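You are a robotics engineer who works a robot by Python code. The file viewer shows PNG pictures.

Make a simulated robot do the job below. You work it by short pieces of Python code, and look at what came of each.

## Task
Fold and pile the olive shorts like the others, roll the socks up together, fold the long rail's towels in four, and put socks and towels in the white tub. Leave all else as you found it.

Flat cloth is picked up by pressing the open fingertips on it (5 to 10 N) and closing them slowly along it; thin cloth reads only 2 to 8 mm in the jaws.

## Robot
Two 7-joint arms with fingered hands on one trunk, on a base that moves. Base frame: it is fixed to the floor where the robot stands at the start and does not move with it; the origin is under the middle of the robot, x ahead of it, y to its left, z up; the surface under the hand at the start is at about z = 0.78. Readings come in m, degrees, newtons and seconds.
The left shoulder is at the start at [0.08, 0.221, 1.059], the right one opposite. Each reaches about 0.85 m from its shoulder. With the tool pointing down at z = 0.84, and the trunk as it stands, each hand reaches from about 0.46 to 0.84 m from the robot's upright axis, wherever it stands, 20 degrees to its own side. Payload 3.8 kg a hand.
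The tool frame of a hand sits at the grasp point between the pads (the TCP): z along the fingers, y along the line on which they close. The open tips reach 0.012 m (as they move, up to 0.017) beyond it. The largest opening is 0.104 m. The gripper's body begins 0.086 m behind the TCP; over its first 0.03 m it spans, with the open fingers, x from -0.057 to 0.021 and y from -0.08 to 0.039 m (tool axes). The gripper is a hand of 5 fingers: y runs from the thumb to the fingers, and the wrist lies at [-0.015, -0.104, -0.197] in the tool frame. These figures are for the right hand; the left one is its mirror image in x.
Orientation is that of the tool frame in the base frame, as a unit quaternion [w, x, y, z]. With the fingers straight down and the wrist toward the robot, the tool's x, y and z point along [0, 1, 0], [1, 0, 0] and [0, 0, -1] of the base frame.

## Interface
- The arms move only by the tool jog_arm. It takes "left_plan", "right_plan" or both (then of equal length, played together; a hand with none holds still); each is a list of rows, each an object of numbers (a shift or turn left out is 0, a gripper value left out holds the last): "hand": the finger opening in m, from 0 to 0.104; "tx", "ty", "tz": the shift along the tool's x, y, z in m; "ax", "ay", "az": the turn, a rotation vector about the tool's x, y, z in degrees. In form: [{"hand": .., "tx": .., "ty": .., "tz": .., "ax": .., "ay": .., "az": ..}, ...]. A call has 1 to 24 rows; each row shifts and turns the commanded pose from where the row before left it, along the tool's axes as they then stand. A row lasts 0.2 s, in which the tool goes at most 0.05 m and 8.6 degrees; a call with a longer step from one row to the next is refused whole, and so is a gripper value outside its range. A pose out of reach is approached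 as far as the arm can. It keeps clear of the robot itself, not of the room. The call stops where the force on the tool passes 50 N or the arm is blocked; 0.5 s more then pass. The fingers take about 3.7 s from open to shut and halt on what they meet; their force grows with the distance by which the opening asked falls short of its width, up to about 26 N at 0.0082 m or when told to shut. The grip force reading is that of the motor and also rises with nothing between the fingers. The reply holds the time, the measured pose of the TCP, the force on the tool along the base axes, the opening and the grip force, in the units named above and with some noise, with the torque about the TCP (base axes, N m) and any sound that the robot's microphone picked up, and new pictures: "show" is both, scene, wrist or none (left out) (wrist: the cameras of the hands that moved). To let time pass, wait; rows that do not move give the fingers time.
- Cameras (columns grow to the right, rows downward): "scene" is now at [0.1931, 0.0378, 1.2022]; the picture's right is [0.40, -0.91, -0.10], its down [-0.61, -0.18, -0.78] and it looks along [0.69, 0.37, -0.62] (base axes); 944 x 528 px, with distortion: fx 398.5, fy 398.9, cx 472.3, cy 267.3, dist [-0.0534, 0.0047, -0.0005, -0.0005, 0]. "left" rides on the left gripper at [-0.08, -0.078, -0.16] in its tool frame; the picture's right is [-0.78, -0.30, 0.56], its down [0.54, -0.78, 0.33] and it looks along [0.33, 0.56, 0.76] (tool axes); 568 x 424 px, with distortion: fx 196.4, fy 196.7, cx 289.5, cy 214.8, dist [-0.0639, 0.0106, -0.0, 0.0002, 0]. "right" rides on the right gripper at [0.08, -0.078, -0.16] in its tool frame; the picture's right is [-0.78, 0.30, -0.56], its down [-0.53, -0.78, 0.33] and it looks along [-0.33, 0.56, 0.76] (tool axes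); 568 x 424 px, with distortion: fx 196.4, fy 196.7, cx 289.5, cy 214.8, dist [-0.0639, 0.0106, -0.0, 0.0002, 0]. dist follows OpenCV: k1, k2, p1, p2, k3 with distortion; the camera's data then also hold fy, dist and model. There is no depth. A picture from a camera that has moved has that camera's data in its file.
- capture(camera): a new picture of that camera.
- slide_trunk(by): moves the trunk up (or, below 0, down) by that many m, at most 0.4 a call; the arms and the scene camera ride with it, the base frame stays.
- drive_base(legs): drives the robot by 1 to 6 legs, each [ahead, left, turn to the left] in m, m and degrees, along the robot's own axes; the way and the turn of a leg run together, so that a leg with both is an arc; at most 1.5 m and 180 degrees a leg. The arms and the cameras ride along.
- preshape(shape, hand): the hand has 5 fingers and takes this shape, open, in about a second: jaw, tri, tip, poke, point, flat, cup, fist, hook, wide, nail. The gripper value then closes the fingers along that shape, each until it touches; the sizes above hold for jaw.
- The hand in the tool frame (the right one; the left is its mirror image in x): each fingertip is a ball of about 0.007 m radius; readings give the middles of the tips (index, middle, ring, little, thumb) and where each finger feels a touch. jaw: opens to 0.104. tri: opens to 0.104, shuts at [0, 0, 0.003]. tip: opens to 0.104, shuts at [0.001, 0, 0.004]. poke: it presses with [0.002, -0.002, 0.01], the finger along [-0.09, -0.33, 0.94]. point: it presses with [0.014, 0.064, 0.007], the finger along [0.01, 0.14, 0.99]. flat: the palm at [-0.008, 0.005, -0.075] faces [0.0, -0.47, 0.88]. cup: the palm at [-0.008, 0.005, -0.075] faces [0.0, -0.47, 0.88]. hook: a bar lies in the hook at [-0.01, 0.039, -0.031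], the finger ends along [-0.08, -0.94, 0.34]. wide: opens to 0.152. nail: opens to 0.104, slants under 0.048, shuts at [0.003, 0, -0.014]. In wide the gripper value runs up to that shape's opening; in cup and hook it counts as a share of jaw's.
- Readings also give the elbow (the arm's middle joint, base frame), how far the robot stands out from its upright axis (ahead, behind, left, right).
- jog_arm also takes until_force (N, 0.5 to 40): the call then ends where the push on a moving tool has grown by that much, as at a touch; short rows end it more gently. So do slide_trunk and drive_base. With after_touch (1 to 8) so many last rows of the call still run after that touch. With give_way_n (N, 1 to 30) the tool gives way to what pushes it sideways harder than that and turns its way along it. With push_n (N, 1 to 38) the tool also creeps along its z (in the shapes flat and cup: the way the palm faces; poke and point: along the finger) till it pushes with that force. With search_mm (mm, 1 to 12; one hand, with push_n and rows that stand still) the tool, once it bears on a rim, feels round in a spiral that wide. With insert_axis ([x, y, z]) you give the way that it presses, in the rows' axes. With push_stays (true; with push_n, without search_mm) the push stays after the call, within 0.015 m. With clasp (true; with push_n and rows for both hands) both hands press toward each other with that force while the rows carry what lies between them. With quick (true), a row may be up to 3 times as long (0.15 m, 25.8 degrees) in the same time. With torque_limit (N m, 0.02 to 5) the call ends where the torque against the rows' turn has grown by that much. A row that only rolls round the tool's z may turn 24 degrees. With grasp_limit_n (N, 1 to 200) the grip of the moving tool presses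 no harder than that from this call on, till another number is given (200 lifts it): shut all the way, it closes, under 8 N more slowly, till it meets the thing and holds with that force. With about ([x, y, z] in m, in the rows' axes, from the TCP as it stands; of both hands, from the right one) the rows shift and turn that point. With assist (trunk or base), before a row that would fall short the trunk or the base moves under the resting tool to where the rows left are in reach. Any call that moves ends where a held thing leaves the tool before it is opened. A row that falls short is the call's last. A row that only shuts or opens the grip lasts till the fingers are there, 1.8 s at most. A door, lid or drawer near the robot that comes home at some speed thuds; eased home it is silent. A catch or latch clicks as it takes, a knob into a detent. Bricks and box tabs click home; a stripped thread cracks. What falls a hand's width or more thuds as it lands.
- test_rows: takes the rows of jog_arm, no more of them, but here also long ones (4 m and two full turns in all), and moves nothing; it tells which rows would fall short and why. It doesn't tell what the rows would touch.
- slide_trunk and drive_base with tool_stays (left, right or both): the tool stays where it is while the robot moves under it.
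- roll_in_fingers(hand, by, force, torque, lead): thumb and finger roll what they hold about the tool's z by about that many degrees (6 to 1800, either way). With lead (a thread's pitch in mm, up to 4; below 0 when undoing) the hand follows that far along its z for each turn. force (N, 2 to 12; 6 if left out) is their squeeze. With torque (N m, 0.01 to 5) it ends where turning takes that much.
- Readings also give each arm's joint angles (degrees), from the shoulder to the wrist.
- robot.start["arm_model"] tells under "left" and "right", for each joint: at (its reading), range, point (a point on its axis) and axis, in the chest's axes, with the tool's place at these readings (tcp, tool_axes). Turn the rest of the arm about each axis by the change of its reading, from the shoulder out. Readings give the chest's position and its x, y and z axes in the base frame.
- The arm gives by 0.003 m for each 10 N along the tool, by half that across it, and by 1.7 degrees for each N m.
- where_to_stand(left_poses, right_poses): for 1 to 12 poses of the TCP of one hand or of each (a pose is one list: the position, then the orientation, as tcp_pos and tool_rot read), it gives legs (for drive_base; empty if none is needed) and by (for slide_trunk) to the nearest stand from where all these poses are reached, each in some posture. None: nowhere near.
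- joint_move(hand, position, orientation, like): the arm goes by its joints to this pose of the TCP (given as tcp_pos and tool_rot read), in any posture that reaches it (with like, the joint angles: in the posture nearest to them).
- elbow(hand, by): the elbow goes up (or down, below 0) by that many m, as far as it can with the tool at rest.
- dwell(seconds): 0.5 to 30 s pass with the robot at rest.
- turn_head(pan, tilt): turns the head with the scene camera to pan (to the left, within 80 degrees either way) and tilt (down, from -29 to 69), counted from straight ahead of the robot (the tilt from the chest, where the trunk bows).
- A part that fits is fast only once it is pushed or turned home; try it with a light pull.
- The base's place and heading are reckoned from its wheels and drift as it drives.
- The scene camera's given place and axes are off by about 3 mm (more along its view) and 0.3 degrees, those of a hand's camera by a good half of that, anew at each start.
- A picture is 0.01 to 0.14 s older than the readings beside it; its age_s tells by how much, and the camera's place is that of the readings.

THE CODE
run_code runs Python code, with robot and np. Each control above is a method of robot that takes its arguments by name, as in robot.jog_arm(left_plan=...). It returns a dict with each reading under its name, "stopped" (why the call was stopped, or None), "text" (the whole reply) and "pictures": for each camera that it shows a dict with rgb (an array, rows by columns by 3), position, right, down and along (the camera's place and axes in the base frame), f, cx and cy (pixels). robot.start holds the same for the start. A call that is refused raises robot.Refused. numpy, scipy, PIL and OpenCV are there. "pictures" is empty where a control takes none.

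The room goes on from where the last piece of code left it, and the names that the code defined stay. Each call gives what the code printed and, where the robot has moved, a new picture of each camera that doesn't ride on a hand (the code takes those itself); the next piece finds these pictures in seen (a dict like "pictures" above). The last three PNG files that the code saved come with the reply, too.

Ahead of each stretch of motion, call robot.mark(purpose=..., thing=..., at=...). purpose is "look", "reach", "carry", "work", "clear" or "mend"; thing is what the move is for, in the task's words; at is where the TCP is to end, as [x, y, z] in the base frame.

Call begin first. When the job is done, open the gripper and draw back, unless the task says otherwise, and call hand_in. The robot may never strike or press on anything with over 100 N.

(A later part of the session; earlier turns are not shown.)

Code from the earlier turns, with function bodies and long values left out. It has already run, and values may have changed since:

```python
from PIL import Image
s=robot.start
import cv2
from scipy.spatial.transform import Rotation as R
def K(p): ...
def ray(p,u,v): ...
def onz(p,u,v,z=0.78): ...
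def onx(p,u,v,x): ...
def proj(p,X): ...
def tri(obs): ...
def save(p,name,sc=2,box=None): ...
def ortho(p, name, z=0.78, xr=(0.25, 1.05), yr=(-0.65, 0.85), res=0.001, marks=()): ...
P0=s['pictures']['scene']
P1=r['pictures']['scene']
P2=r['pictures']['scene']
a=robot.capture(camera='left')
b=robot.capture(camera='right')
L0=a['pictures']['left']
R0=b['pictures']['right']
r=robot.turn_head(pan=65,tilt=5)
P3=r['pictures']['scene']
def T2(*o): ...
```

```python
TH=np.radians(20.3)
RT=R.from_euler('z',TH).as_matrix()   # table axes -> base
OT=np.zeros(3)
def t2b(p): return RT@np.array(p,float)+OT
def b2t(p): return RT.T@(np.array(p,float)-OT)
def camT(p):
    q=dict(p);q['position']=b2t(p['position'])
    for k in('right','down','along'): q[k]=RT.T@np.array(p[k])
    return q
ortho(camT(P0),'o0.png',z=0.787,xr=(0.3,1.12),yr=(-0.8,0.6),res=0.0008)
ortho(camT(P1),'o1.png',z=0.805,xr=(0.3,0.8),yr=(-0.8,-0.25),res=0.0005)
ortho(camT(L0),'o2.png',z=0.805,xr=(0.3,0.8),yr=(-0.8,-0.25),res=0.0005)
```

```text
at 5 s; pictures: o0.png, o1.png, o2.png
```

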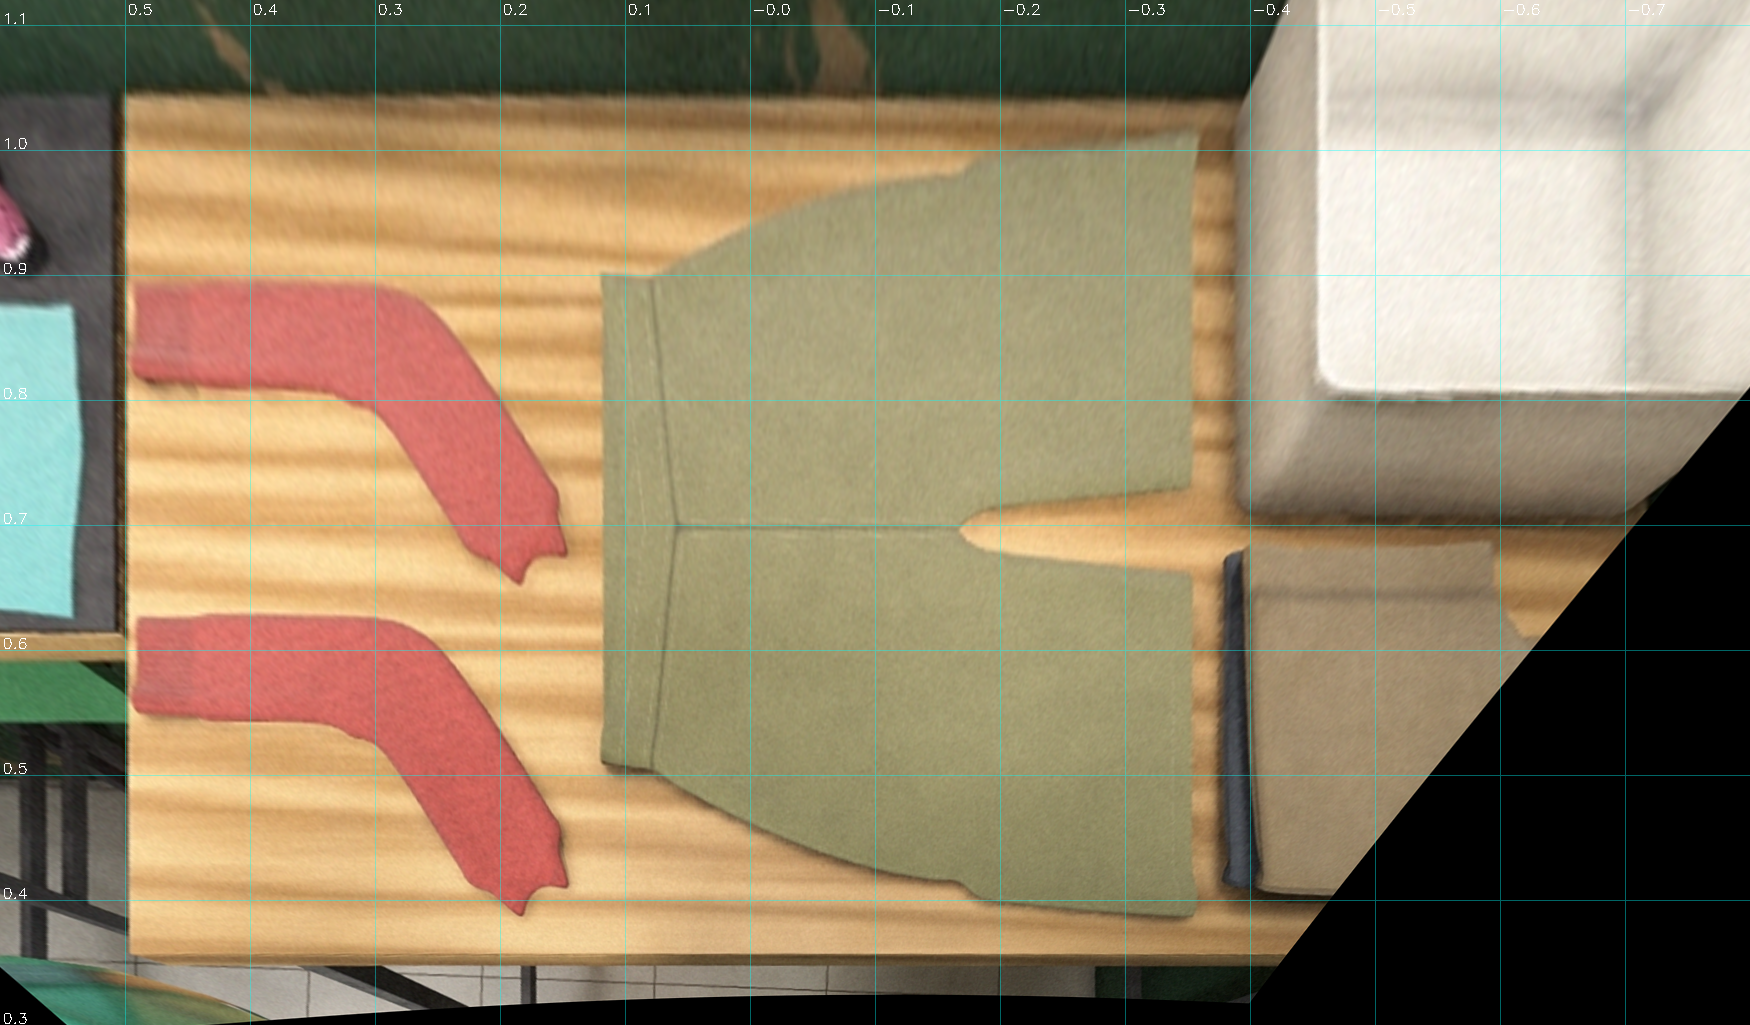

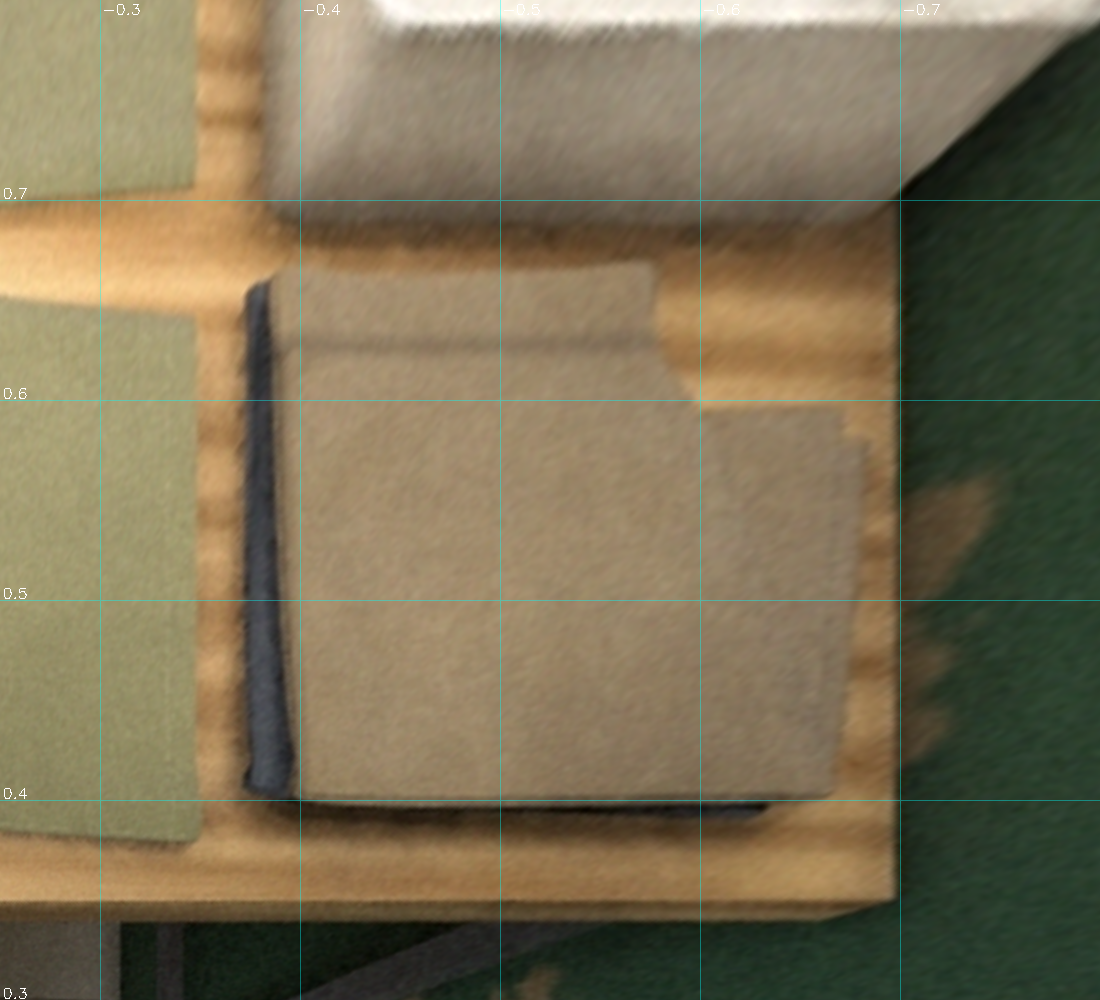

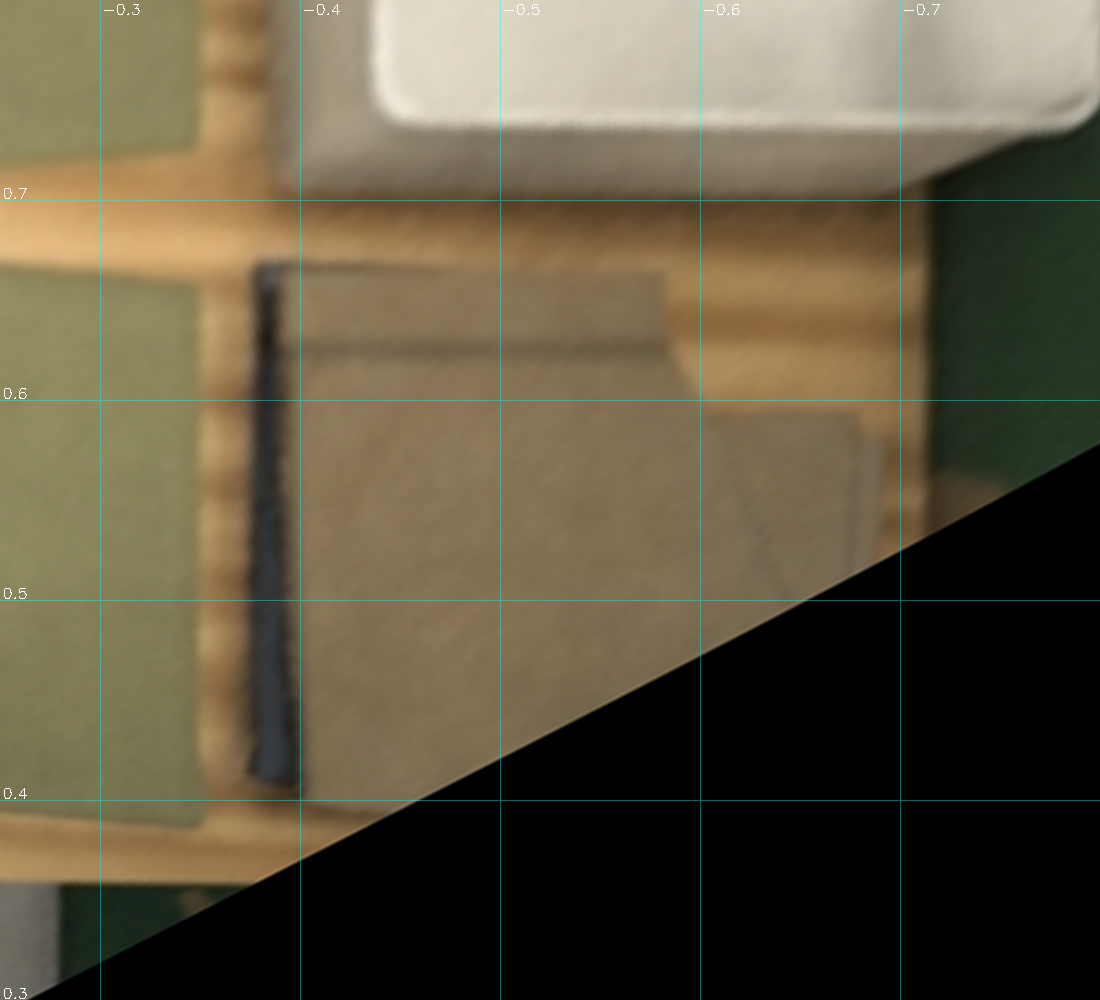

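```python
def enh(p,name,box,sc):
    im=np.array(Image.fromarray(p['rgb']).crop(box)).astype(float)
    im=cv2.GaussianBlur(im,(0,0),0.6)
    lo,hi=np.percentile(im,2),np.percentile(im,95)
    im=np.clip((im-lo)/(hi-lo)*255,0,255).astype(np.uint8)
    Image.fromarray(im).resize((im.shape[1]*sc,im.shape[0]*sc),Image.BICUBIC).save(name)
enh(P1,'a.png',(385,170,645,325),7)
enh(P0,'b.png',(730,245,944,450),6)
enh(L0,'c.png',(430,30,568,160),8)
```

```text
at 5 s; pictures: a.png, b.png, c.png
```

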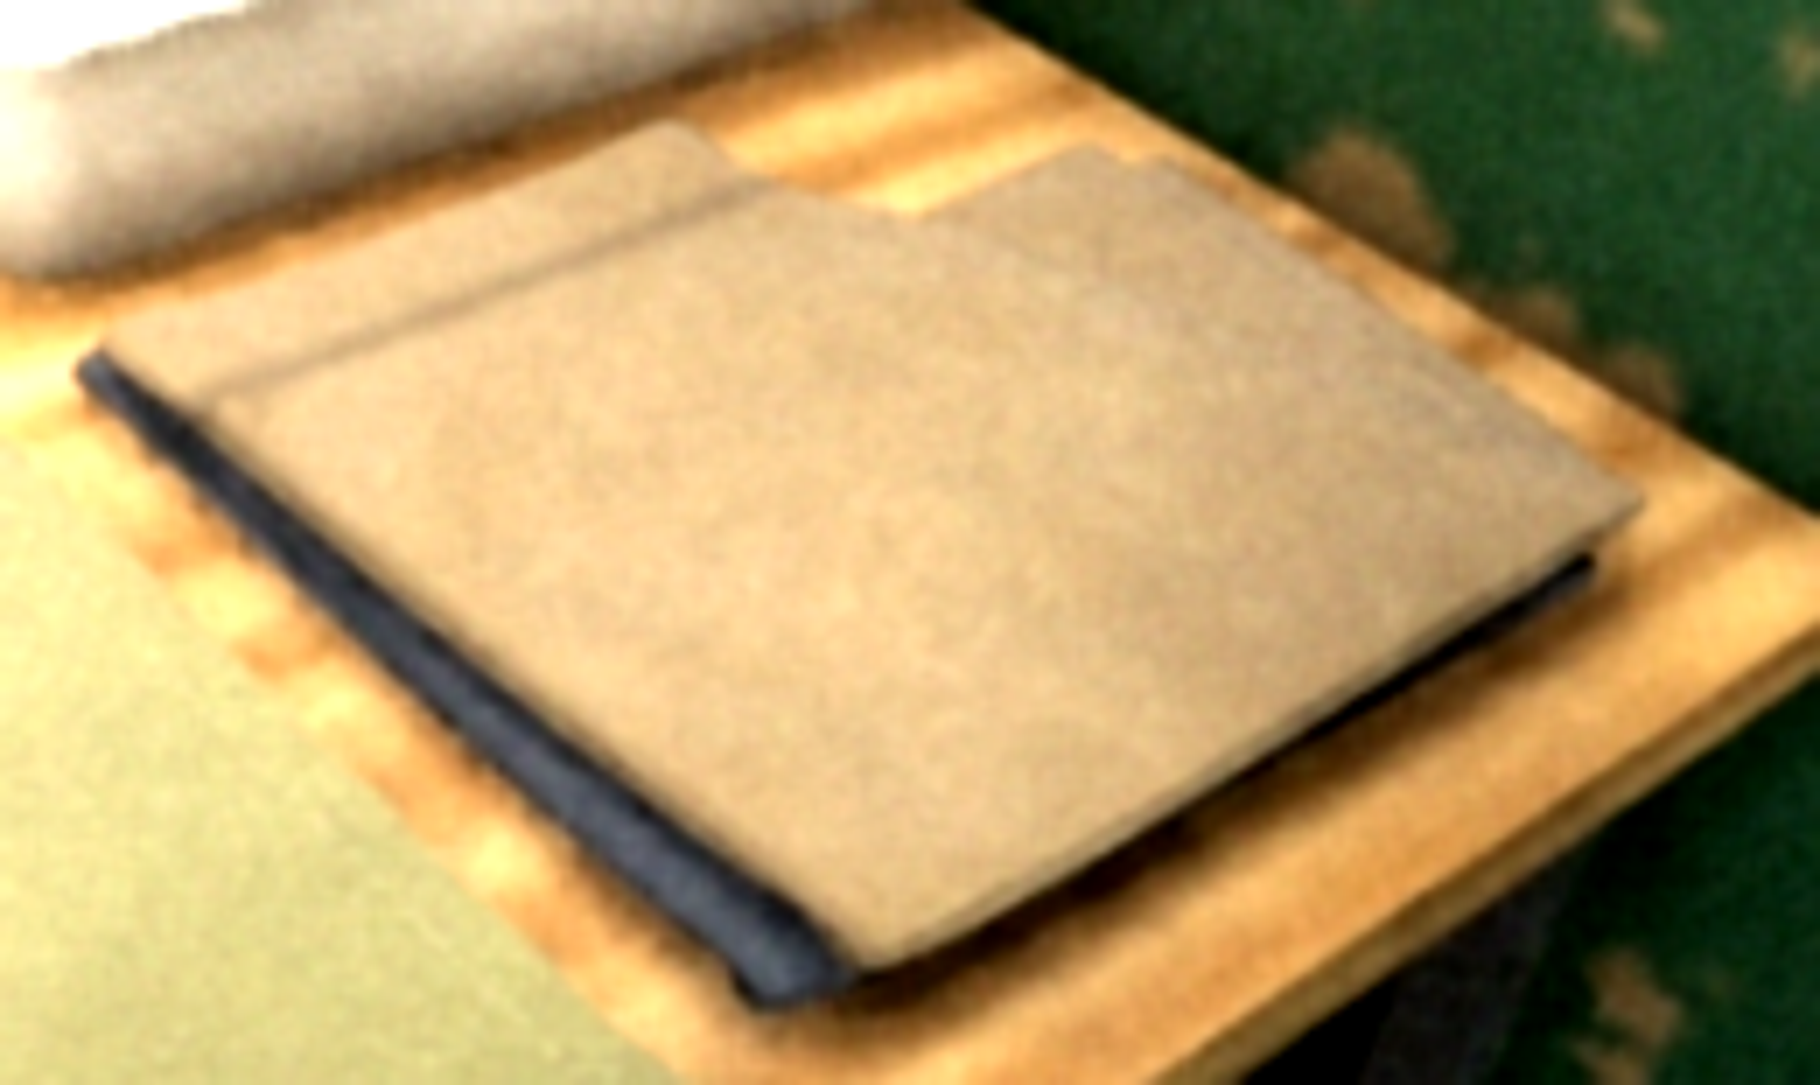

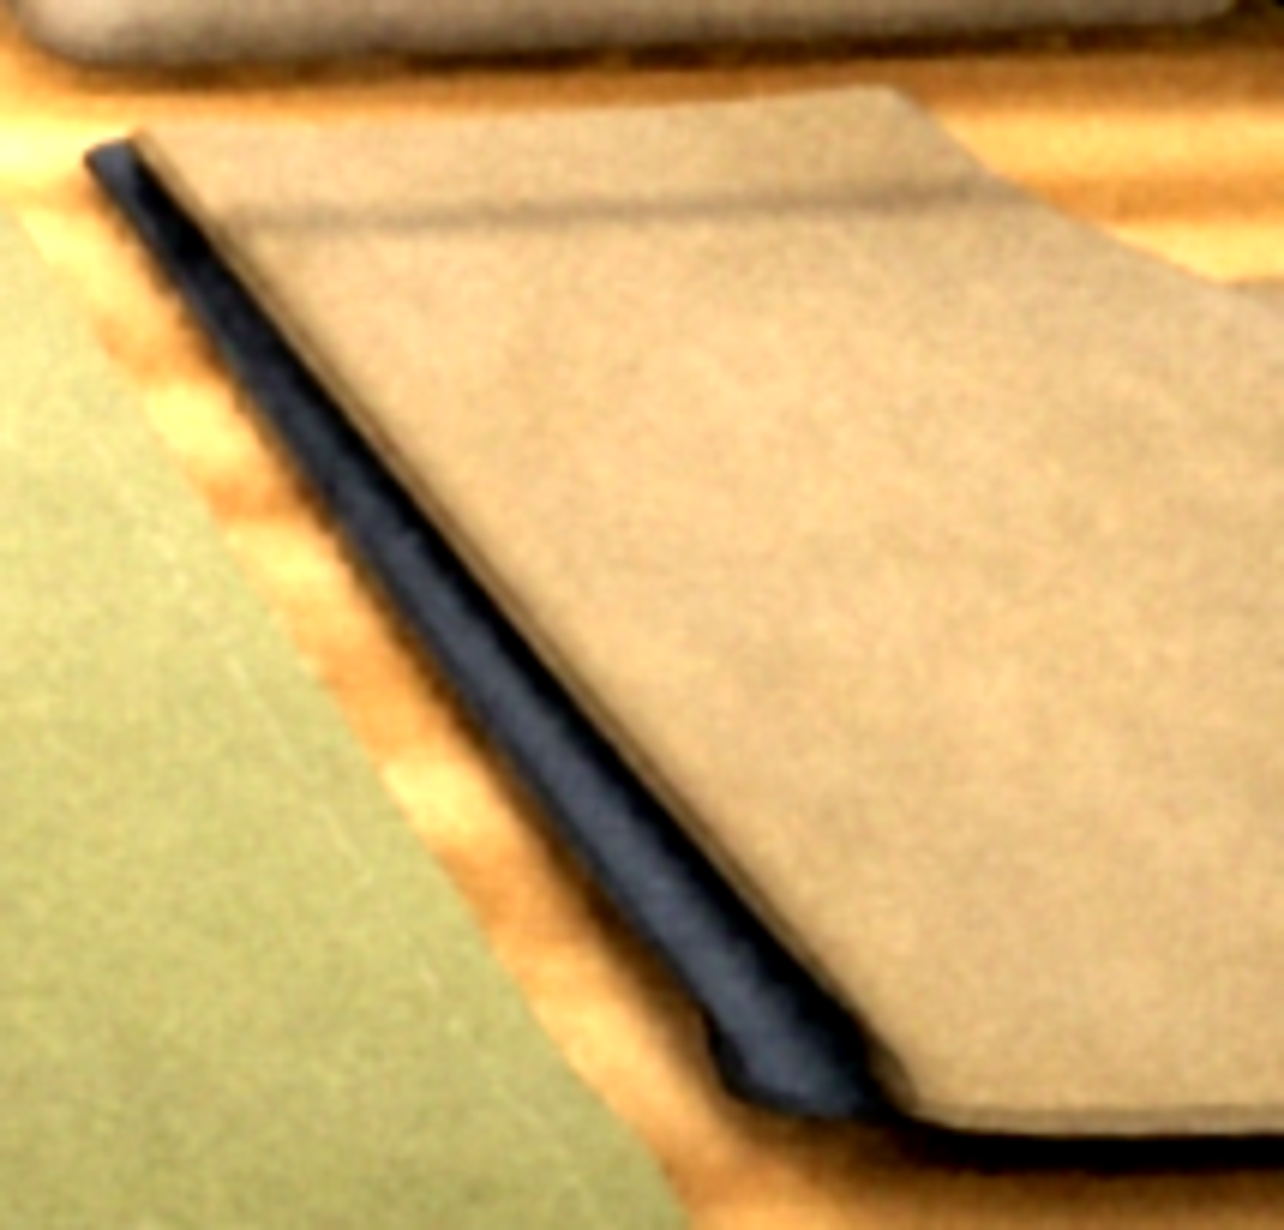

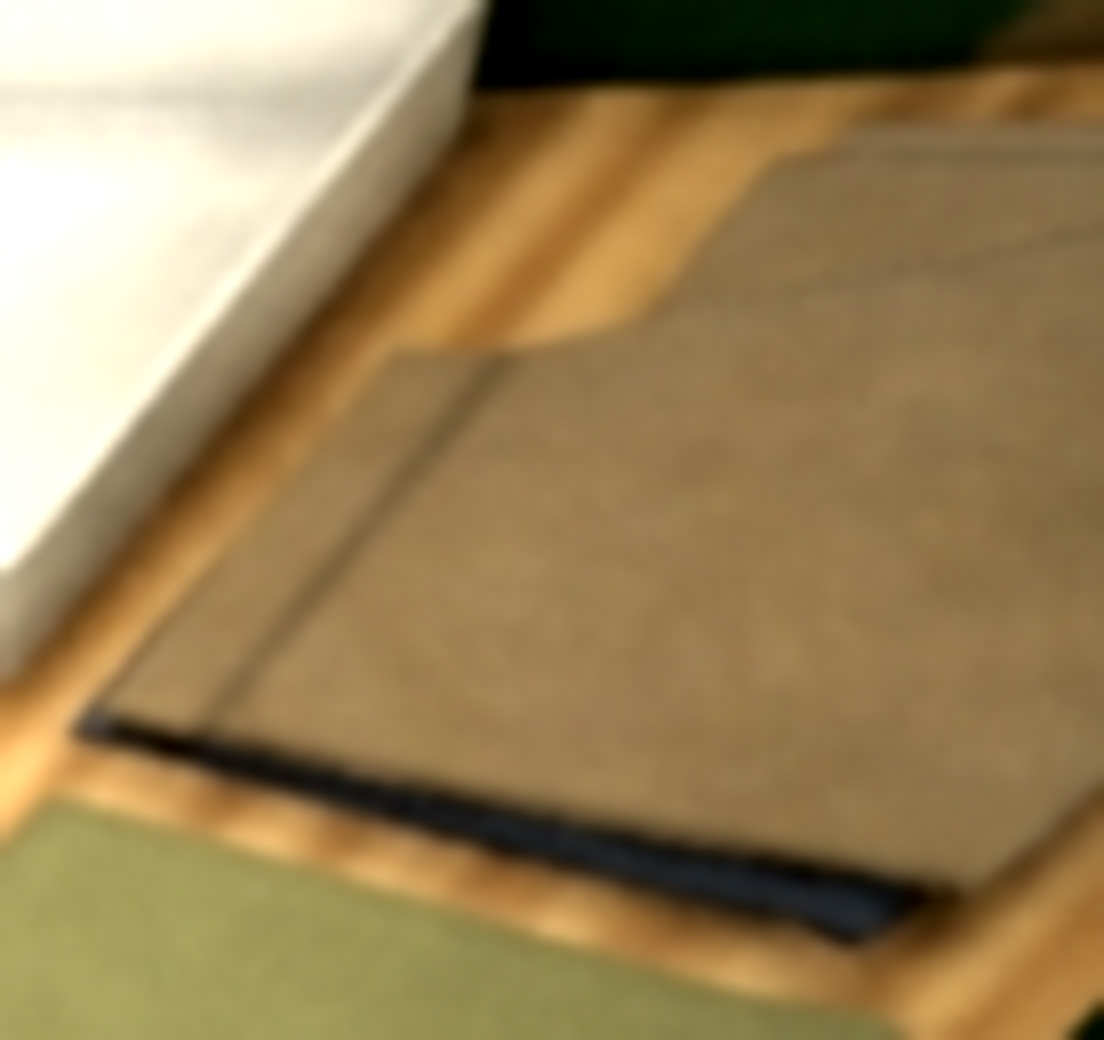

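```python
def T2(*o): 
    X,e=tri([(camT(p),u/2,v/2) for p,u,v in o]);print('  ',X,np.round(e,1).tolist());return X
print('rail right end');T2((P2,1163,514),(R0,632,211))
print('right mount');T2((P2,1121,503),(R0,623,170),(L0,648,3))
print('left mount');T2((P2,254,553),(L0,328,434),(P3,1188,378))
print('yellow TL');T2((P2,904,517),(R0,444,82),(L0,569,127))
print('yellow TR');T2((P2,1132,505),(R0,617,192),(L0,674,0))
print('yellow BL');T2((P2,912,744),(R0,394,234),(L0,640,237),(P0,1150,214),(P1,356,190))
print('yellow BR');T2((P2,1126,704),(R0,538,285),(L0,714,133),(P0,1406,176),(P1,622,129))
print('grey TR');T2((P2,838,522),(R0,381,37),(L0,541,168))
print('grey TL');T2((P2,579,535),(L0,445,292),(P3,1505,325))
print('grey BL');T2((P2,592,785),(L0,539,369),(P0,828,248),(P3,1513,599))
print('grey BR');T2((P2,836,760),(R0,338,213),(L0,616,274),(P0,1068,228),(P1,249,217))
print('blue TR');T2((P2,511,538),(L0,421,327),(P3,1428,338))
print('blue BR');T2((P2,520,785),(R0,31,78),(P0,762,246),(P3,1435,591))
print('tub near left rim');T2((P2,1262,949),(P1,778,358),(P0,1503,441),(L0,858,206),(R0,499,449))
print('tub far left rim');T2((P2,1107,785),(P1,620,231),(P0,1357,276),(L0,709,175),(R0,512,296))
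print('tub near right rim');T2((P2,1586,881),(P1,1038,278),(L0,988,43),(R0,640,477))
print('tub far right rim');T2((P2,1352,752),(P1,862,185),(P0,1668,259),(L0,808,54),(R0,634,346))
print('pile');T2((P1,963,374),(P0,1756,519),(L0,958,147),(R0,568,493))
T2((P1,799,438),(P0,1506,535),(L0,886,238),(R0,477,477))
T2((P1,1018,616),(P0,1768,866),(L0,1100,283),(R0,469,646))
```

```text
rail right end
   [ 0.9762 -0.436   1.1766] [[0.1, 0.0], [-0.0, -0.0]]
right mount
   [ 1.037  -0.4139  1.1842] [[-0.4, 0.7], [-0.6, 0.9], [-0.5, -1.7]]
left mount
   [1.039  0.4625 1.1851] [[-0.7, 0.4], [-0.9, 1.8], [3.6, -0.8]]
yellow TL
   [ 0.9638 -0.1618  1.1907] [[1.1, -0.4], [-0.4, -0.6], [-0.0, 0.6]]
yellow TR
   [ 0.9645 -0.396   1.1886] [[0.0, 0.2], [-0.8, 1.5], [-1.1, -1.3]]
yellow BL
   [ 0.9616 -0.1592  0.9599] [[1.5, 1.2], [0.1, -0.6], [-0.1, 1.5], [1.6, -1.6], [-1.6, -0.9]]
yellow BR
   [ 0.971  -0.3911  0.9745] [[1.1, 0.9], [-1.0, 0.0], [-0.7, -0.4], [1.3, -0.9], [-0.1, 0.1]]
grey TR
   [ 0.9718 -0.0965  1.1877] [[0.2, 0.3], [-0.6, 1.2], [-0.7, -0.8]]
grey TL
   [0.9643 0.1397 1.1909] [[0.1, -0.0], [-0.7, 2.3], [4.7, -2.0]]
grey BL
   [0.974  0.1535 0.948 ] [[-0.2, 0.9], [-0.7, 1.7], [0.3, -1.3], [4.4, -0.4]]
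grey BR
   [ 0.9627 -0.0825  0.9516] [[1.3, 1.1], [-0.1, -0.4], [-0.1, 0.8], [1.1, -1.2], [-1.4, -0.4]]
blue TR
   [0.9667 0.2004 1.1904] [[-0.4, 0.7], [-0.4, 1.0], [2.6, -1.4]]
blue BR
   [0.957  0.2147 0.9596] [[-1.3, 1.9], [-2.2, -2.1], [-0.0, -0.4], [2.6, 0.0]]
tub near left rim
   [ 0.7099 -0.3945  0.8555] [[4.0, 2.9], [-2.0, -0.4], [5.3, -1.3], [-0.0, 0.3], [-1.8, -1.7]]
tub far left rim
   [ 1.0357 -0.3946  0.8564] [[1.2, 0.7], [-0.6, -0.8], [2.0, -1.5], [-0.9, 1.5], [-0.0, 0.3]]
tub near right rim
   [ 0.7125 -0.7156  0.8589] [[3.9, -0.0], [0.2, -1.3], [-1.7, 1.6], [-0.7, -0.2]]
tub far right rim
   [ 1.0377 -0.7209  0.8566] [[0.1, -0.0], [1.1, -0.5], [2.1, -1.7], [-2.9, 1.6], [-0.3, 1.7]]
pile
   [ 0.6643 -0.5736  0.8062] [[-0.4, 0.3], [4.2, -0.9], [-1.9, 1.1], [-0.1, 0.4]]
   [ 0.6636 -0.3878  0.8019] [[-0.2, 0.0], [2.3, -0.6], [-1.5, 0.8], [0.1, 0.7]]
   [ 0.4015 -0.401   0.8004] [[1.4, 1.2], [6.0, -1.1], [-1.3, 0.5], [-1.1, -0.7]]
at 5 s; pictures: none, as the robot has not moved
```

```python
AM=s['arm_model']
def rot(ax,a):
    x,y,z=ax;c,sn=np.cos(a),np.sin(a);C=1-c
    return np.array([[c+x*x*C,x*y*C-z*sn,x*z*C+y*sn],[y*x*C+z*sn,c+y*y*C,y*z*C-x*sn],[z*x*C-y*sn,z*y*C+x*sn,c+z*z*C]])
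MD={}
for h in('left','right'):
    m=AM[h];ax=np.array(m['axis']);ax/=np.linalg.norm(ax,axis=1)[:,None]
    Rt=np.array(m['tool_axes']).T;U,_,V=np.linalg.svd(Rt)
    MD[h]=dict(q0=np.array(m['at']),rng=np.array(m['range']),pt=np.array(m['point']),ax=ax,tcp=np.array(m['tcp']),Rt=U@V)
def fk(h,q,ch):
    m=MD[h];Rc,pc=ch;Rm=Rc.copy();t=pc.copy();pts=[];axs=[]
    for i in range(7):
        p=Rm@m['pt'][i]+t;a=Rm@m['ax'][i];pts.append(p);axs.append(a)
        Q=rot(a,np.radians(q[i]-m['q0'][i]));Rm=Q@Rm;t=Q@(t-p)+p
    return Rm@m['tcp']+t,Rm@m['Rt'],np.array(pts),np.array(axs)
def chest_of(r):
    Rc=np.array(r['chest axes']).T;U,_,V=np.linalg.svd(Rc)
    return (RT.T@(U@V),b2t(r['chest position']))
def q2R(q): return R.from_quat([q[1],q[2],q[3],q[0]]).as_matrix()
def R2q(M): x=R.from_matrix(M).as_quat();return [x[3],x[0],x[1],x[2]]
def pose_of(r,h): return b2t(r[h+'_tcp_pos']),RT.T@q2R(r[h+'_tool_rot'])
ch=chest_of(s)
for h in MD:
    p,Rm,pts,axs=fk(h,s[h+'_joint angles'],ch);print(h,p,pose_of(s,h)[0]);print(pts);print('tool-frame pts',(pts[4:]-p)@Rm,'axis7',axs[6]@Rm)
def ik(h,p,Rm,ch,q,qpref=None,it=80,w=0.02):
    m=MD[h];q=np.array(q,float);lo=m['rng'][:,0]+2;hi=m['rng'][:,1]-2
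    for k in range(it):
        pp,RR,pts,axs=fk(h,q,ch)
        e=np.r_[p-pp,0.3*R.from_matrix(Rm@RR.T).as_rotvec()]
        J=np.vstack([np.cross(axs,pp-pts).T,0.3*axs.T])
        free=np.ones(7)
        for _ in range(2):
            Jf=J*free
            Ji=Jf.T@np.linalg.inv(Jf@Jf.T+1e-4*np.eye(6))
            dq=Ji@e
            if qpref is not None and k<it-15: dq+=free*((np.eye(7)-Ji@Jf)@(np.radians(qpref-q)*w*free))
            bad=((q>=hi-1e-6)&(dq>0))|((q<=lo+1e-6)&(dq<0))
            if not bad.any(): break
            free[bad]=0
        n=np.abs(dq).max()
        if n>0.25: dq*=0.25/n
        q=np.clip(q+np.degrees(dq),lo,hi)
        if qpref is None and np.linalg.norm(e)<1e-4: break
    pp,RR,pts,axs=fk(h,q,ch)
    return q,np.linalg.norm(p-pp),np.degrees(np.linalg.norm(R.from_matrix(Rm@RR.T).as_rotvec())),pts
DOWN=np.array([[0,1,0],[1,0,0],[0,0,-1.]]).T
def ori(yaw=0,pitch=0,roll=0):
    # yaw about vertical (0: wrist toward the robot); pitch>0: fingers point more along tool y (away from wrist); roll about tool y
    return rot([0,0,1],np.radians(yaw))@DOWN@rot([1,0,0],np.radians(-pitch))@rot([0,1,0],np.radians(roll))
print(ori(0,30,0)[:,2],ori(0,0,30)[:,2])
# base front / torso
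T2((L0,885,660),(R0,62,705))
T2((L0,975,660),(R0,100,775))
print(robot.where_to_stand(left_poses=[list(t2b([0.88,0.09,0.795]))+R2q(RT@ori()),list(t2b([0.52,0.09,0.8]))+R2q(RT@ori())],right_poses=[list(t2b([0.98,-0.31,0.795]))+R2q(RT@ori()),list(t2b([0.42,-0.31,0.8]))+R2q(RT@ori())]))
```

```text
left [0.4777 0.1503 1.2944] [0.478  0.1497 1.2941]
[[0.1279 0.1149 1.0594]
 [0.1519 0.1796 1.0594]
 [0.1991 0.2414 1.0997]
 [0.3135 0.3675 1.2166]
 [0.3473 0.3293 1.313 ]
 [0.3858 0.2017 1.4918]
 [0.4167 0.1899 1.4478]]
tool-frame pts [[ 0.121  -0.1856 -0.0185]
 [ 0.015  -0.1045 -0.1973]
 [ 0.015  -0.0714 -0.1533]] axis7 [-0.     -0.6018 -0.7986]
right [ 0.5144 -0.2708  1.2934] [ 0.5148 -0.2709  1.2927]
[[ 0.0224 -0.1705  1.0594]
 [-0.0016 -0.2352  1.0595]
 [ 0.0467 -0.2697  1.1239]
 [ 0.1732 -0.3244  1.2777]
 [ 0.2503 -0.3183  1.3546]
 [ 0.4122 -0.2484  1.4912]
 [ 0.443  -0.26    1.4471]]
tool-frame pts [[-0.1361 -0.2316 -0.0598]
 [-0.015  -0.1044 -0.1973]
 [-0.0151 -0.0714 -0.1534]] axis7 [0.0001 0.6018 0.7986]
[ 0.5    0.    -0.866] [ 0.     0.5   -0.866]
   [0.2496 0.1735 0.2428] [[-0.7, -0.4], [-0.1, 0.8]]
   [0.1716 0.0545 0.3838] [[-0.8, -0.4], [-0.1, 0.8]]
{'stopped': None, 'text': 'legs: None\nby: None', 'legs': None, 'by': None, 'pictures': {}}
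at 5 s; pictures: scene
```

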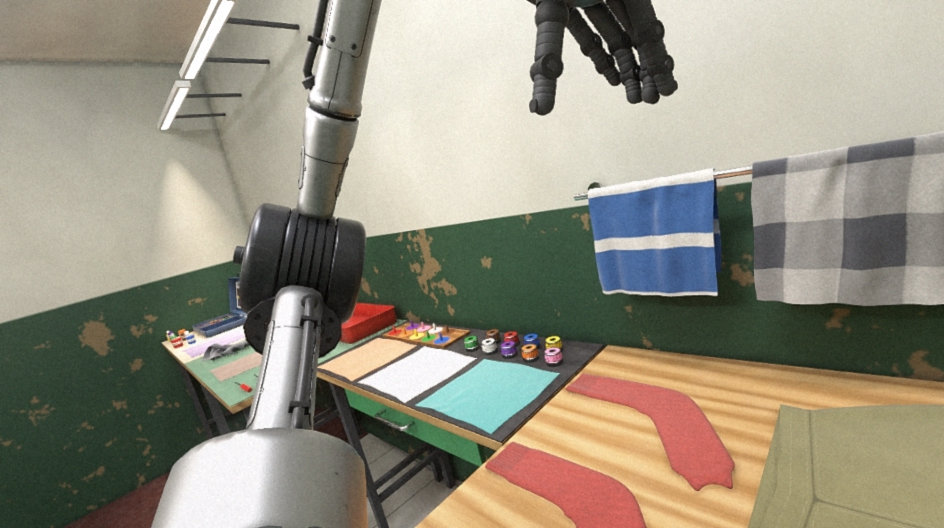

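```python
def P7(p,o): return [float(x) for x in t2b(p)]+[float(x) for x in R2q(RT@o)]
for lp,rp in [([0.88,0.09,0.795],[0.975,-0.32,0.795]),([0.88,0.09,0.795],[0.93,-0.32,0.795]),([0.52,0.09,0.795],[0.41,-0.32,0.795])]:
    w=robot.where_to_stand(left_poses=[P7(lp,ori())],right_poses=[P7(rp,ori())]);print(w['text'])
    if w['legs']: print(b2t([w['legs'][0][0],w['legs'][0][1],0]))
print(robot.where_to_stand(right_poses=[P7([0.975,-0.32,0.795],ori())])['text'])
enh(L0,'a.png',(400,250,568,424),6)
enh(R0,'b.png',(0,320,220,424),6)
```

```text
legs: [[0.225, 0.075, 0.0], [0.0, 0.0, 30.0]]
by: 0.0
[ 0.237  -0.0077  0.    ]
legs: [[0.225, 0.075, 0.0], [0.0, 0.0, 30.0]]
by: 0.0
[ 0.237  -0.0077  0.    ]
legs: []
by: 0.0
legs: [[0.225, 0.0, 0.0], [0.0, 0.0, 60.0]]
by: 0.0
at 5 s; pictures: scene, a.png, b.png
```

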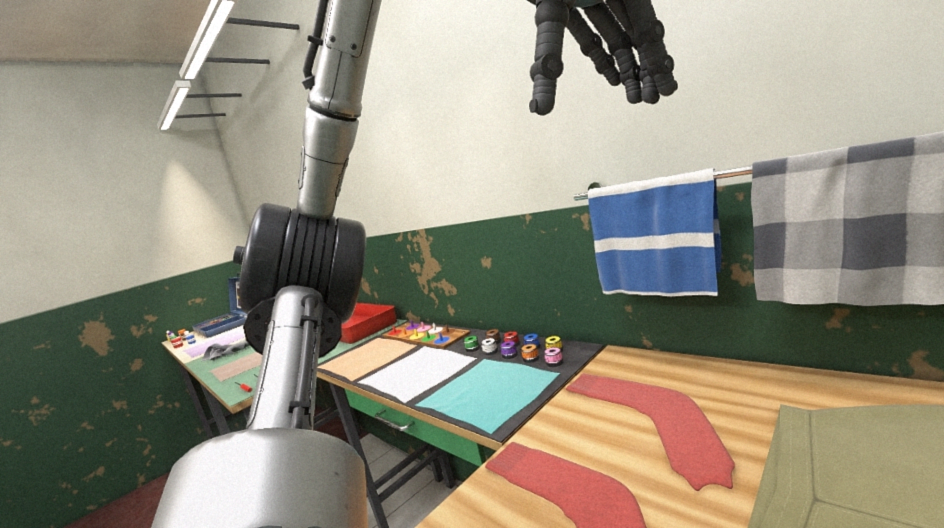

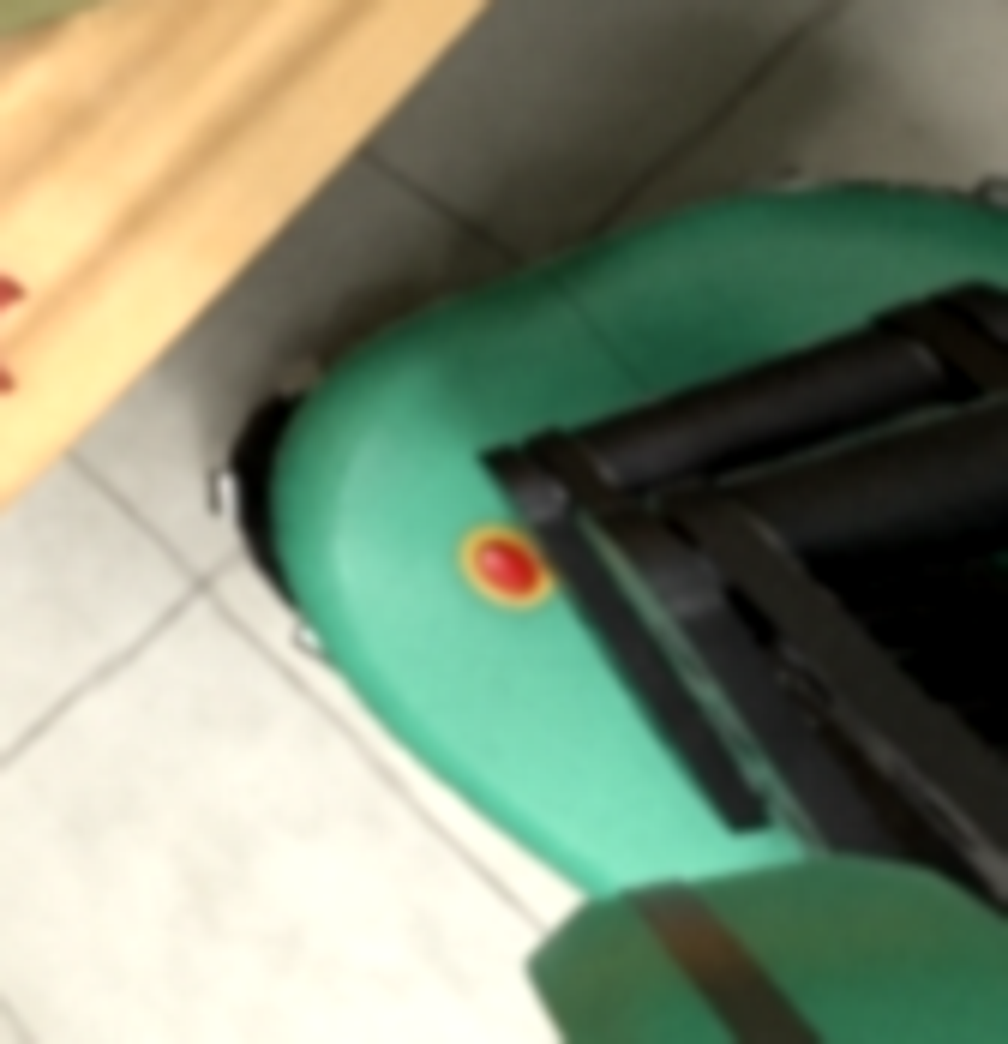

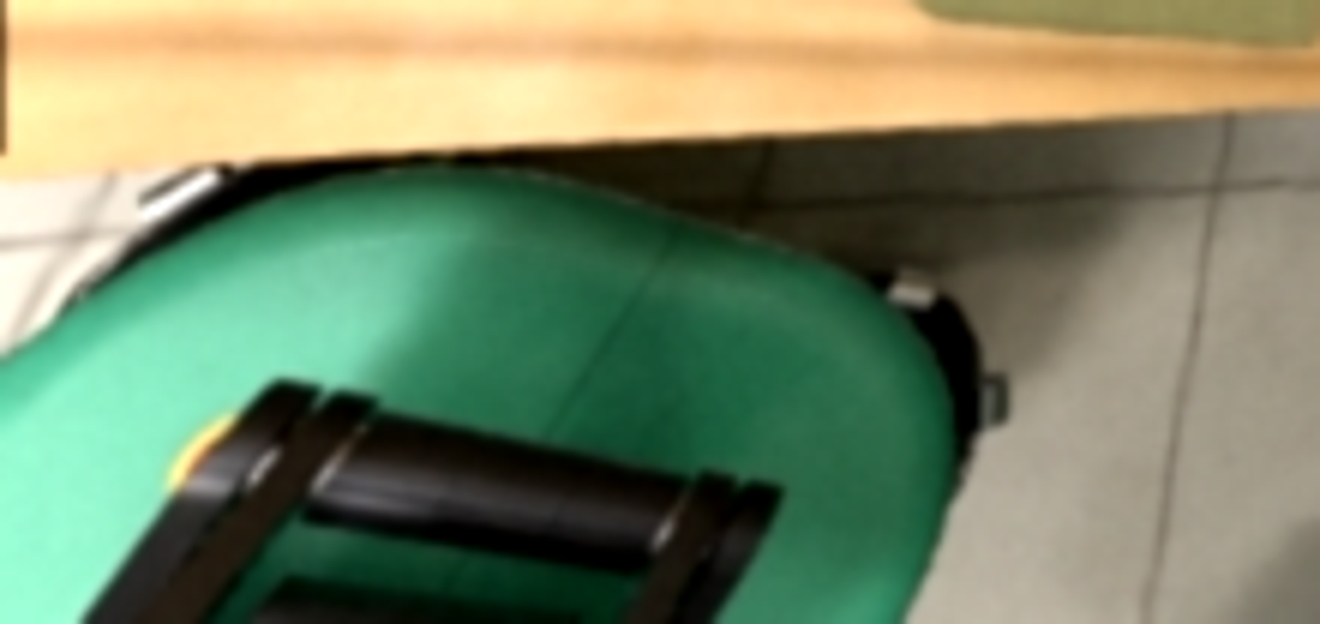

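```python
CH0=(lambda Rc:Rc)(np.array(s['chest axes']).T);U,_,V=np.linalg.svd(CH0);CH0=U@V
def chest_at(u,v,hd=0,dz=0):
    Rz=rot([0,0,1],np.radians(hd));return (Rz@CH0,np.array([u,v,0])+Rz@np.array([0.0436,0,1.069+dz]))
def track(h,q,poses,ch,n=12,qpref=None,verbose=True):
    p0,R0_,_,_=fk(h,q,ch)
    for p,Rm in poses:
        p=np.array(p,float);rv=R.from_matrix(Rm@R0_.T).as_rotvec();worst=(0,0)
        for t in np.linspace(0,1,n+1)[1:]:
            q,ep,er,pts=ik(h,p0+(p-p0)*t,R.from_rotvec(rv*t).as_matrix()@R0_,ch,q,qpref=qpref,it=30)
            worst=max(worst,(round(ep,4),round(er,1)))
        if verbose: print(h,p,np.round(q),'err',worst,'elbow',np.round(pts[3],2))
        p0,R0_=p,Rm
    return q
ch=chest_at(0.19,-0.11)
q=track('left',s['left_joint angles'],[([0.87,0.09,0.88],ori()),([0.87,0.09,0.795],ori()),([0.7,0.09,0.95],ori()),([0.52,0.09,0.81],ori())],ch)
q=track('right',s['right_joint angles'],[([0.88,-0.3,0.88],ori()),([0.97,-0.315,0.795],ori()),([0.7,-0.315,1.03],ori()),([0.55,-0.315,0.85],ori())],ch)
ch=chest_at(0.0,-0.11)
q=track('right',q,[([0.42,-0.315,0.81],ori())],ch)
```

```text
left [0.87 0.09 0.88] [ 119.   44. -108.   86.   74.  -57.   50.] err (0, 0) elbow [0.5  0.29 1.11]
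left [0.87  0.09  0.795] [ 112.   42. -112.   85.   66.  -49.   56.] err (0, 0) elbow [0.51 0.29 1.08]
left [0.7  0.09 0.95] [ 133.   67. -105.  126.   74.  -74.   62.] err (0, 0) elbow [0.4  0.37 1.12]
left [0.52 0.09 0.81] [ 41.  68. -37. 142.  47. -86.  60.] err (np.float64(0.0781), np.float64(9.6)) elbow [0.35 0.38 0.96]
right [ 0.88 -0.3   0.88] [ 120.   41. -109.   83. -105.   56. -130.] err (0, 0) elbow [ 0.51 -0.5   1.11]
right [ 0.97  -0.315  0.795] [ 104.   22. -106.   44.  -96.   45. -151.] err (0, 0) elbow [ 0.55 -0.42  1.05]
right [ 0.7   -0.315  1.03 ] [ 143.   64. -102.  120.  -95.   80. -124.] err (0, 0) elbow [ 0.4  -0.58  1.15]
right [ 0.55  -0.315  0.85 ] [  52.   71.  -36.  142. -123.   89. -121.] err (np.float64(0.0586), np.float64(7.8)) elbow [ 0.36 -0.6   0.98]
right [ 0.42  -0.315  0.81 ] [  21.   50.  -15.  142. -147.   93. -135.] err (np.float64(0.0155), np.float64(1.8)) elbow [ 0.13 -0.55  0.87]
at 5 s; pictures: none, as the robot has not moved
```

```python
ch=chest_at(0,0)
qr=track('right',s['right_joint angles'],[([0.6,-0.2,0.8],ori())],ch)
qf=qr.copy();qf[4]+=180;qf[5]*=-1;qf[6]+=180
for name,q0 in(('as is',qr),('flipped',qf)):
    print(name)
    for sg in(1,-1):
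        track('right',q0,[([0.6,-0.15,0.8],ori(sg*a)) for a in(30,60,90,120)],ch,n=5)
```

```text
right [ 0.6 -0.2  0.8] [ 118.   54. -116.  107. -122.   53. -112.] err (0, 0) elbow [ 0.27 -0.44  1.09]
as is
right [ 0.6  -0.15  0.8 ] [ 117.   51. -116.  101. -103.   38. -151.] err (0, 0) elbow [ 0.29 -0.43  1.09]
right [ 0.6  -0.15  0.8 ] [ 136.   50. -131.  105.  -97.   23. -170.] err (np.float64(0.0819), np.float64(21.7)) elbow [ 0.27 -0.43  1.15]
right [ 0.6  -0.15  0.8 ] [ 133.   38. -145.  110. -113.    8. -170.] err (np.float64(0.1306), np.float64(27.5)) elbow [ 0.31 -0.39  1.15]
right [ 0.6  -0.15  0.8 ] [ 132.   36. -145.  114. -124.    4. -170.] err (np.float64(0.1302), np.float64(40.6)) elbow [ 0.31 -0.38  1.15]
right [ 0.6  -0.15  0.8 ] [ 115.   37. -113.  102. -123.   77.  -77.] err (0, 0) elbow [ 0.33 -0.37  1.09]
right [ 0.6  -0.15  0.8 ] [ 112.   27. -110.   90. -114.   94.  -56.] err (0, 0) elbow [ 0.35 -0.33  1.08]
right [ 0.6  -0.15  0.8 ] [ 108.   18. -106.   72. -104.  107.  -38.] err (0, 0) elbow [ 0.37 -0.28  1.07]
right [ 0.6  -0.15  0.8 ] [ 106.    9. -107.   51.  -91.  113.  -21.] err (0, 0) elbow [ 0.37 -0.24  1.06]
flipped
right [ 0.6  -0.15  0.8 ] [ 117.   51. -116.  101.   77.  -38.   29.] err (0, 0) elbow [ 0.29 -0.43  1.09]
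right [ 0.6  -0.15  0.8 ] [ 109.   50. -107.   89.  112.  -44.  -31.] err (0, 0) elbow [ 0.29 -0.43  1.07]
right [ 0.6  -0.15  0.8 ] [102.  41. -98.  72. 127. -65. -70.] err (0, 0) elbow [ 0.32 -0.39  1.05]
right [ 0.6  -0.15  0.8 ] [ 101.   28.  -96.   50.  129.  -88. -101.] err (0, 0) elbow [ 0.35 -0.33  1.04]
right [ 0.6  -0.15  0.8 ] [ 115.   37. -113.  102.   57.  -77.  103.] err (0, 0) elbow [ 0.33 -0.37  1.09]
right [ 0.6  -0.15  0.8 ] [ 112.   27. -110.   90.   66.  -94.  124.] err (0, 0) elbow [ 0.35 -0.33  1.08]
right [ 0.6  -0.15  0.8 ] [ 108.   18. -106.   72.   76. -107.  142.] err (0, 0) elbow [ 0.37 -0.28  1.07]
right [ 0.6  -0.15  0.8 ] [ 106.    9. -107.   51.   89. -113.  159.] err (0, 0) elbow [ 0.37 -0.24  1.06]
at 5 s; pictures: none, as the robot has not moved
```

```python
ST={'r':r}
def upd(r):
    if 'left_tcp_pos' in r: ST['r']=r
    if r.get('stopped'): print('STOPPED:',r['stopped'])
    return r
def cur(h): return pose_of(ST['r'],h)
def brief(r=None):
    r=r or ST['r']
    for h in('left','right'):
        p,Rm=pose_of(r,h)
        print(h,p,'z',np.round(Rm[:,2],2),'y',np.round(Rm[:,1],2),'F',RT.T@np.array(r[h+'_force']),'w',r[h+'_grip_width'],'g',r[h+'_grasp_force'],'q',np.round(r[h+'_joint angles']).astype(int).tolist(),'elb',np.round(b2t(r[h+'_elbow']),2))
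    x,y,hd=r['robot x, y, heading'];print('t',r['t'],'base',b2t([x,y,0])[:2],round(hd-np.degrees(TH),1),'chest z',r['chest position'][2])
    for l in r['text'].split('\n'):
        if any(k in l for k in('touch','sound','short','heard','note','warn')): print('  |',l)
def plan(W,step=0.035,rstep=7,nmin=1):
    # W: {hand:[(pos,Rm,opening or None),...]} in table axes; segments run together
    hs=list(W);n=len(W[hs[0]]);pose={h:cur(h) for h in hs};out={h:[] for h in hs}
    for i in range(n):
        k=nmin
        for h in hs:
            p0,R0_=pose[h];w=W[h][i];p1=p0 if w[0] is None else np.array(w[0],float);R1=R0_ if w[1] is None else w[1]
            k=max(k,int(np.ceil(np.linalg.norm(p1-p0)/step-1e-6)),int(np.ceil(np.degrees(np.linalg.norm(R.from_matrix(R0_.T@R1).as_rotvec()))/rstep-1e-6)))
        for h in hs:
            p0,R0_=pose[h];w=W[h][i];p1=p0 if w[0] is None else np.array(w[0],float);R1=R0_ if w[1] is None else w[1]
            rv=R.from_matrix(R0_.T@R1).as_rotvec()/k;Rc=R0_
            for j in range(k):
                d=Rc.T@(p1-p0)/k;a=np.degrees(rv)
                row=dict(tx=float(d[0]),ty=float(d[1]),tz=float(d[2]),ax=float(a[0]),ay=float(a[1]),az=float(a[2]))
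                if len(w)>2 and w[2] is not None: row['hand']=float(w[2])
                out[h].append(row);Rc=Rc@R.from_rotvec(rv).as_matrix()
            pose[h]=(p1,R1)
    return out
def mv(L=None,Rt=None,step=0.035,rstep=7,nmin=1,test=False,**kw):
    W={}
    if L: W['left']=L
    if Rt: W['right']=Rt
    o=plan(W,step,rstep,nmin);n=len(next(iter(o.values())))
    if test:
        t=robot.test_rows(**{h+'_plan':o[h][:24] for h in o});print(n,'rows;',t['text']);return t
    for a in range(0,n,24):
        r=upd(robot.jog_arm(**{h+'_plan':o[h][a:a+24] for h in o},**kw))
        if r['stopped']: break
    return r
def base_now():
    x,y,hd=ST['r']['robot x, y, heading'];p=b2t([x,y,0]);return p[0],p[1],hd-np.degrees(TH)
def leg_to(u,v,hd,frm=None):
    u0,v0,h0=frm or base_now();d=rot([0,0,1],-np.radians(h0))@np.array([u-u0,v-v0,0]);a=np.radians(hd-h0)
    if abs(a)>1e-6:
        Vm=np.array([[np.sin(a),-(1-np.cos(a))],[1-np.cos(a),np.sin(a)]])/a;d=np.linalg.solve(Vm,d[:2])
    return [float(d[0]),float(d[1]),float(hd-h0)]
def drive(u,v,hd=0,**kw): return upd(robot.drive_base(legs=[leg_to(u,v,hd)],**kw))
def mark(purpose,thing,at): robot.mark(purpose=purpose,thing=thing,at=[float(x) for x in t2b(at)])
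def cap(c): return camT(robot.capture(camera=c)['pictures'][c])
mark('reach','olive shorts, far hem corner',[0.97,-0.315,0.79])
oB=RT.T@DOWN
q,ep,er,pts=ik('right',b2t([0.66,-0.205,0.92]),oB,chest_of(r),[95,45,-85,90,65,-75,55]);print(q,ep,er,pts[3])
upd(robot.joint_move(hand='right',position=[0.66,-0.205,0.92],orientation=R2q(DOWN),like=[float(x) for x in q]))
brief()
mark('reach','olive shorts, far waist corner',[0.88,0.095,0.79])
mv(L=[(b2t([0.66,0.205,0.90]),oB,0.04)],Rt=[(None,None,0.04)],step=0.045)
upd(robot.turn_head(pan=0,tilt=24))
brief()
save(cap('left'),'l.png');save(cap('right'),'r.png')
```

```text
[103.708   47.8145 -79.9734  90.5989  64.3617 -72.3999  44.5592] 1.641714055022934e-08 3.2661143546194336e-06 [ 0.1344 -0.4952  1.0624]
left [0.4777 0.1496 1.294 ] z [-0. -0. -1.] y [ 0.93 -0.36 -0.  ] F [-0.0244  0.2223  0.1   ] w 0.1036 g 0.1 q [165, 58, -85, 87, 102, -115, 32] elb [0.31 0.37 1.22]
right [ 0.548  -0.4215  0.9196] z [-0.  0. -1.] y [ 0.94 -0.35 -0.  ] F [-0.257  -0.1182  0.1   ] w 0.1039 g 0.2 q [101, 47, -76, 90, 63, -74, 44] elb [ 0.14 -0.49  1.05]
t 8.7 base [-0.0016  0.0011] -20.4 chest z 1.0691
left [ 0.6903 -0.0367  0.8997] z [-0. -0. -1.] y [ 0.94 -0.35 -0.  ] F [0.  0.  0.1] w 0.0406 g 0.0 q [121, 47, -106, 91, 73, -60, 50] elb [0.42 0.29 1.11]
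right [ 0.548  -0.4215  0.9195] z [ 0.  0. -1.] y [ 0.94 -0.35  0.  ] F [-0.1041 -0.2814  0.    ] w 0.0392 g 0.1 q [101, 47, -76, 91, 62, -74, 44] elb [ 0.14 -0.49  1.05]
t 13.3 base [-0.0016  0.0011] -20.4 chest z 1.0695
at 13 s; pictures: scene, l.png, r.png
```

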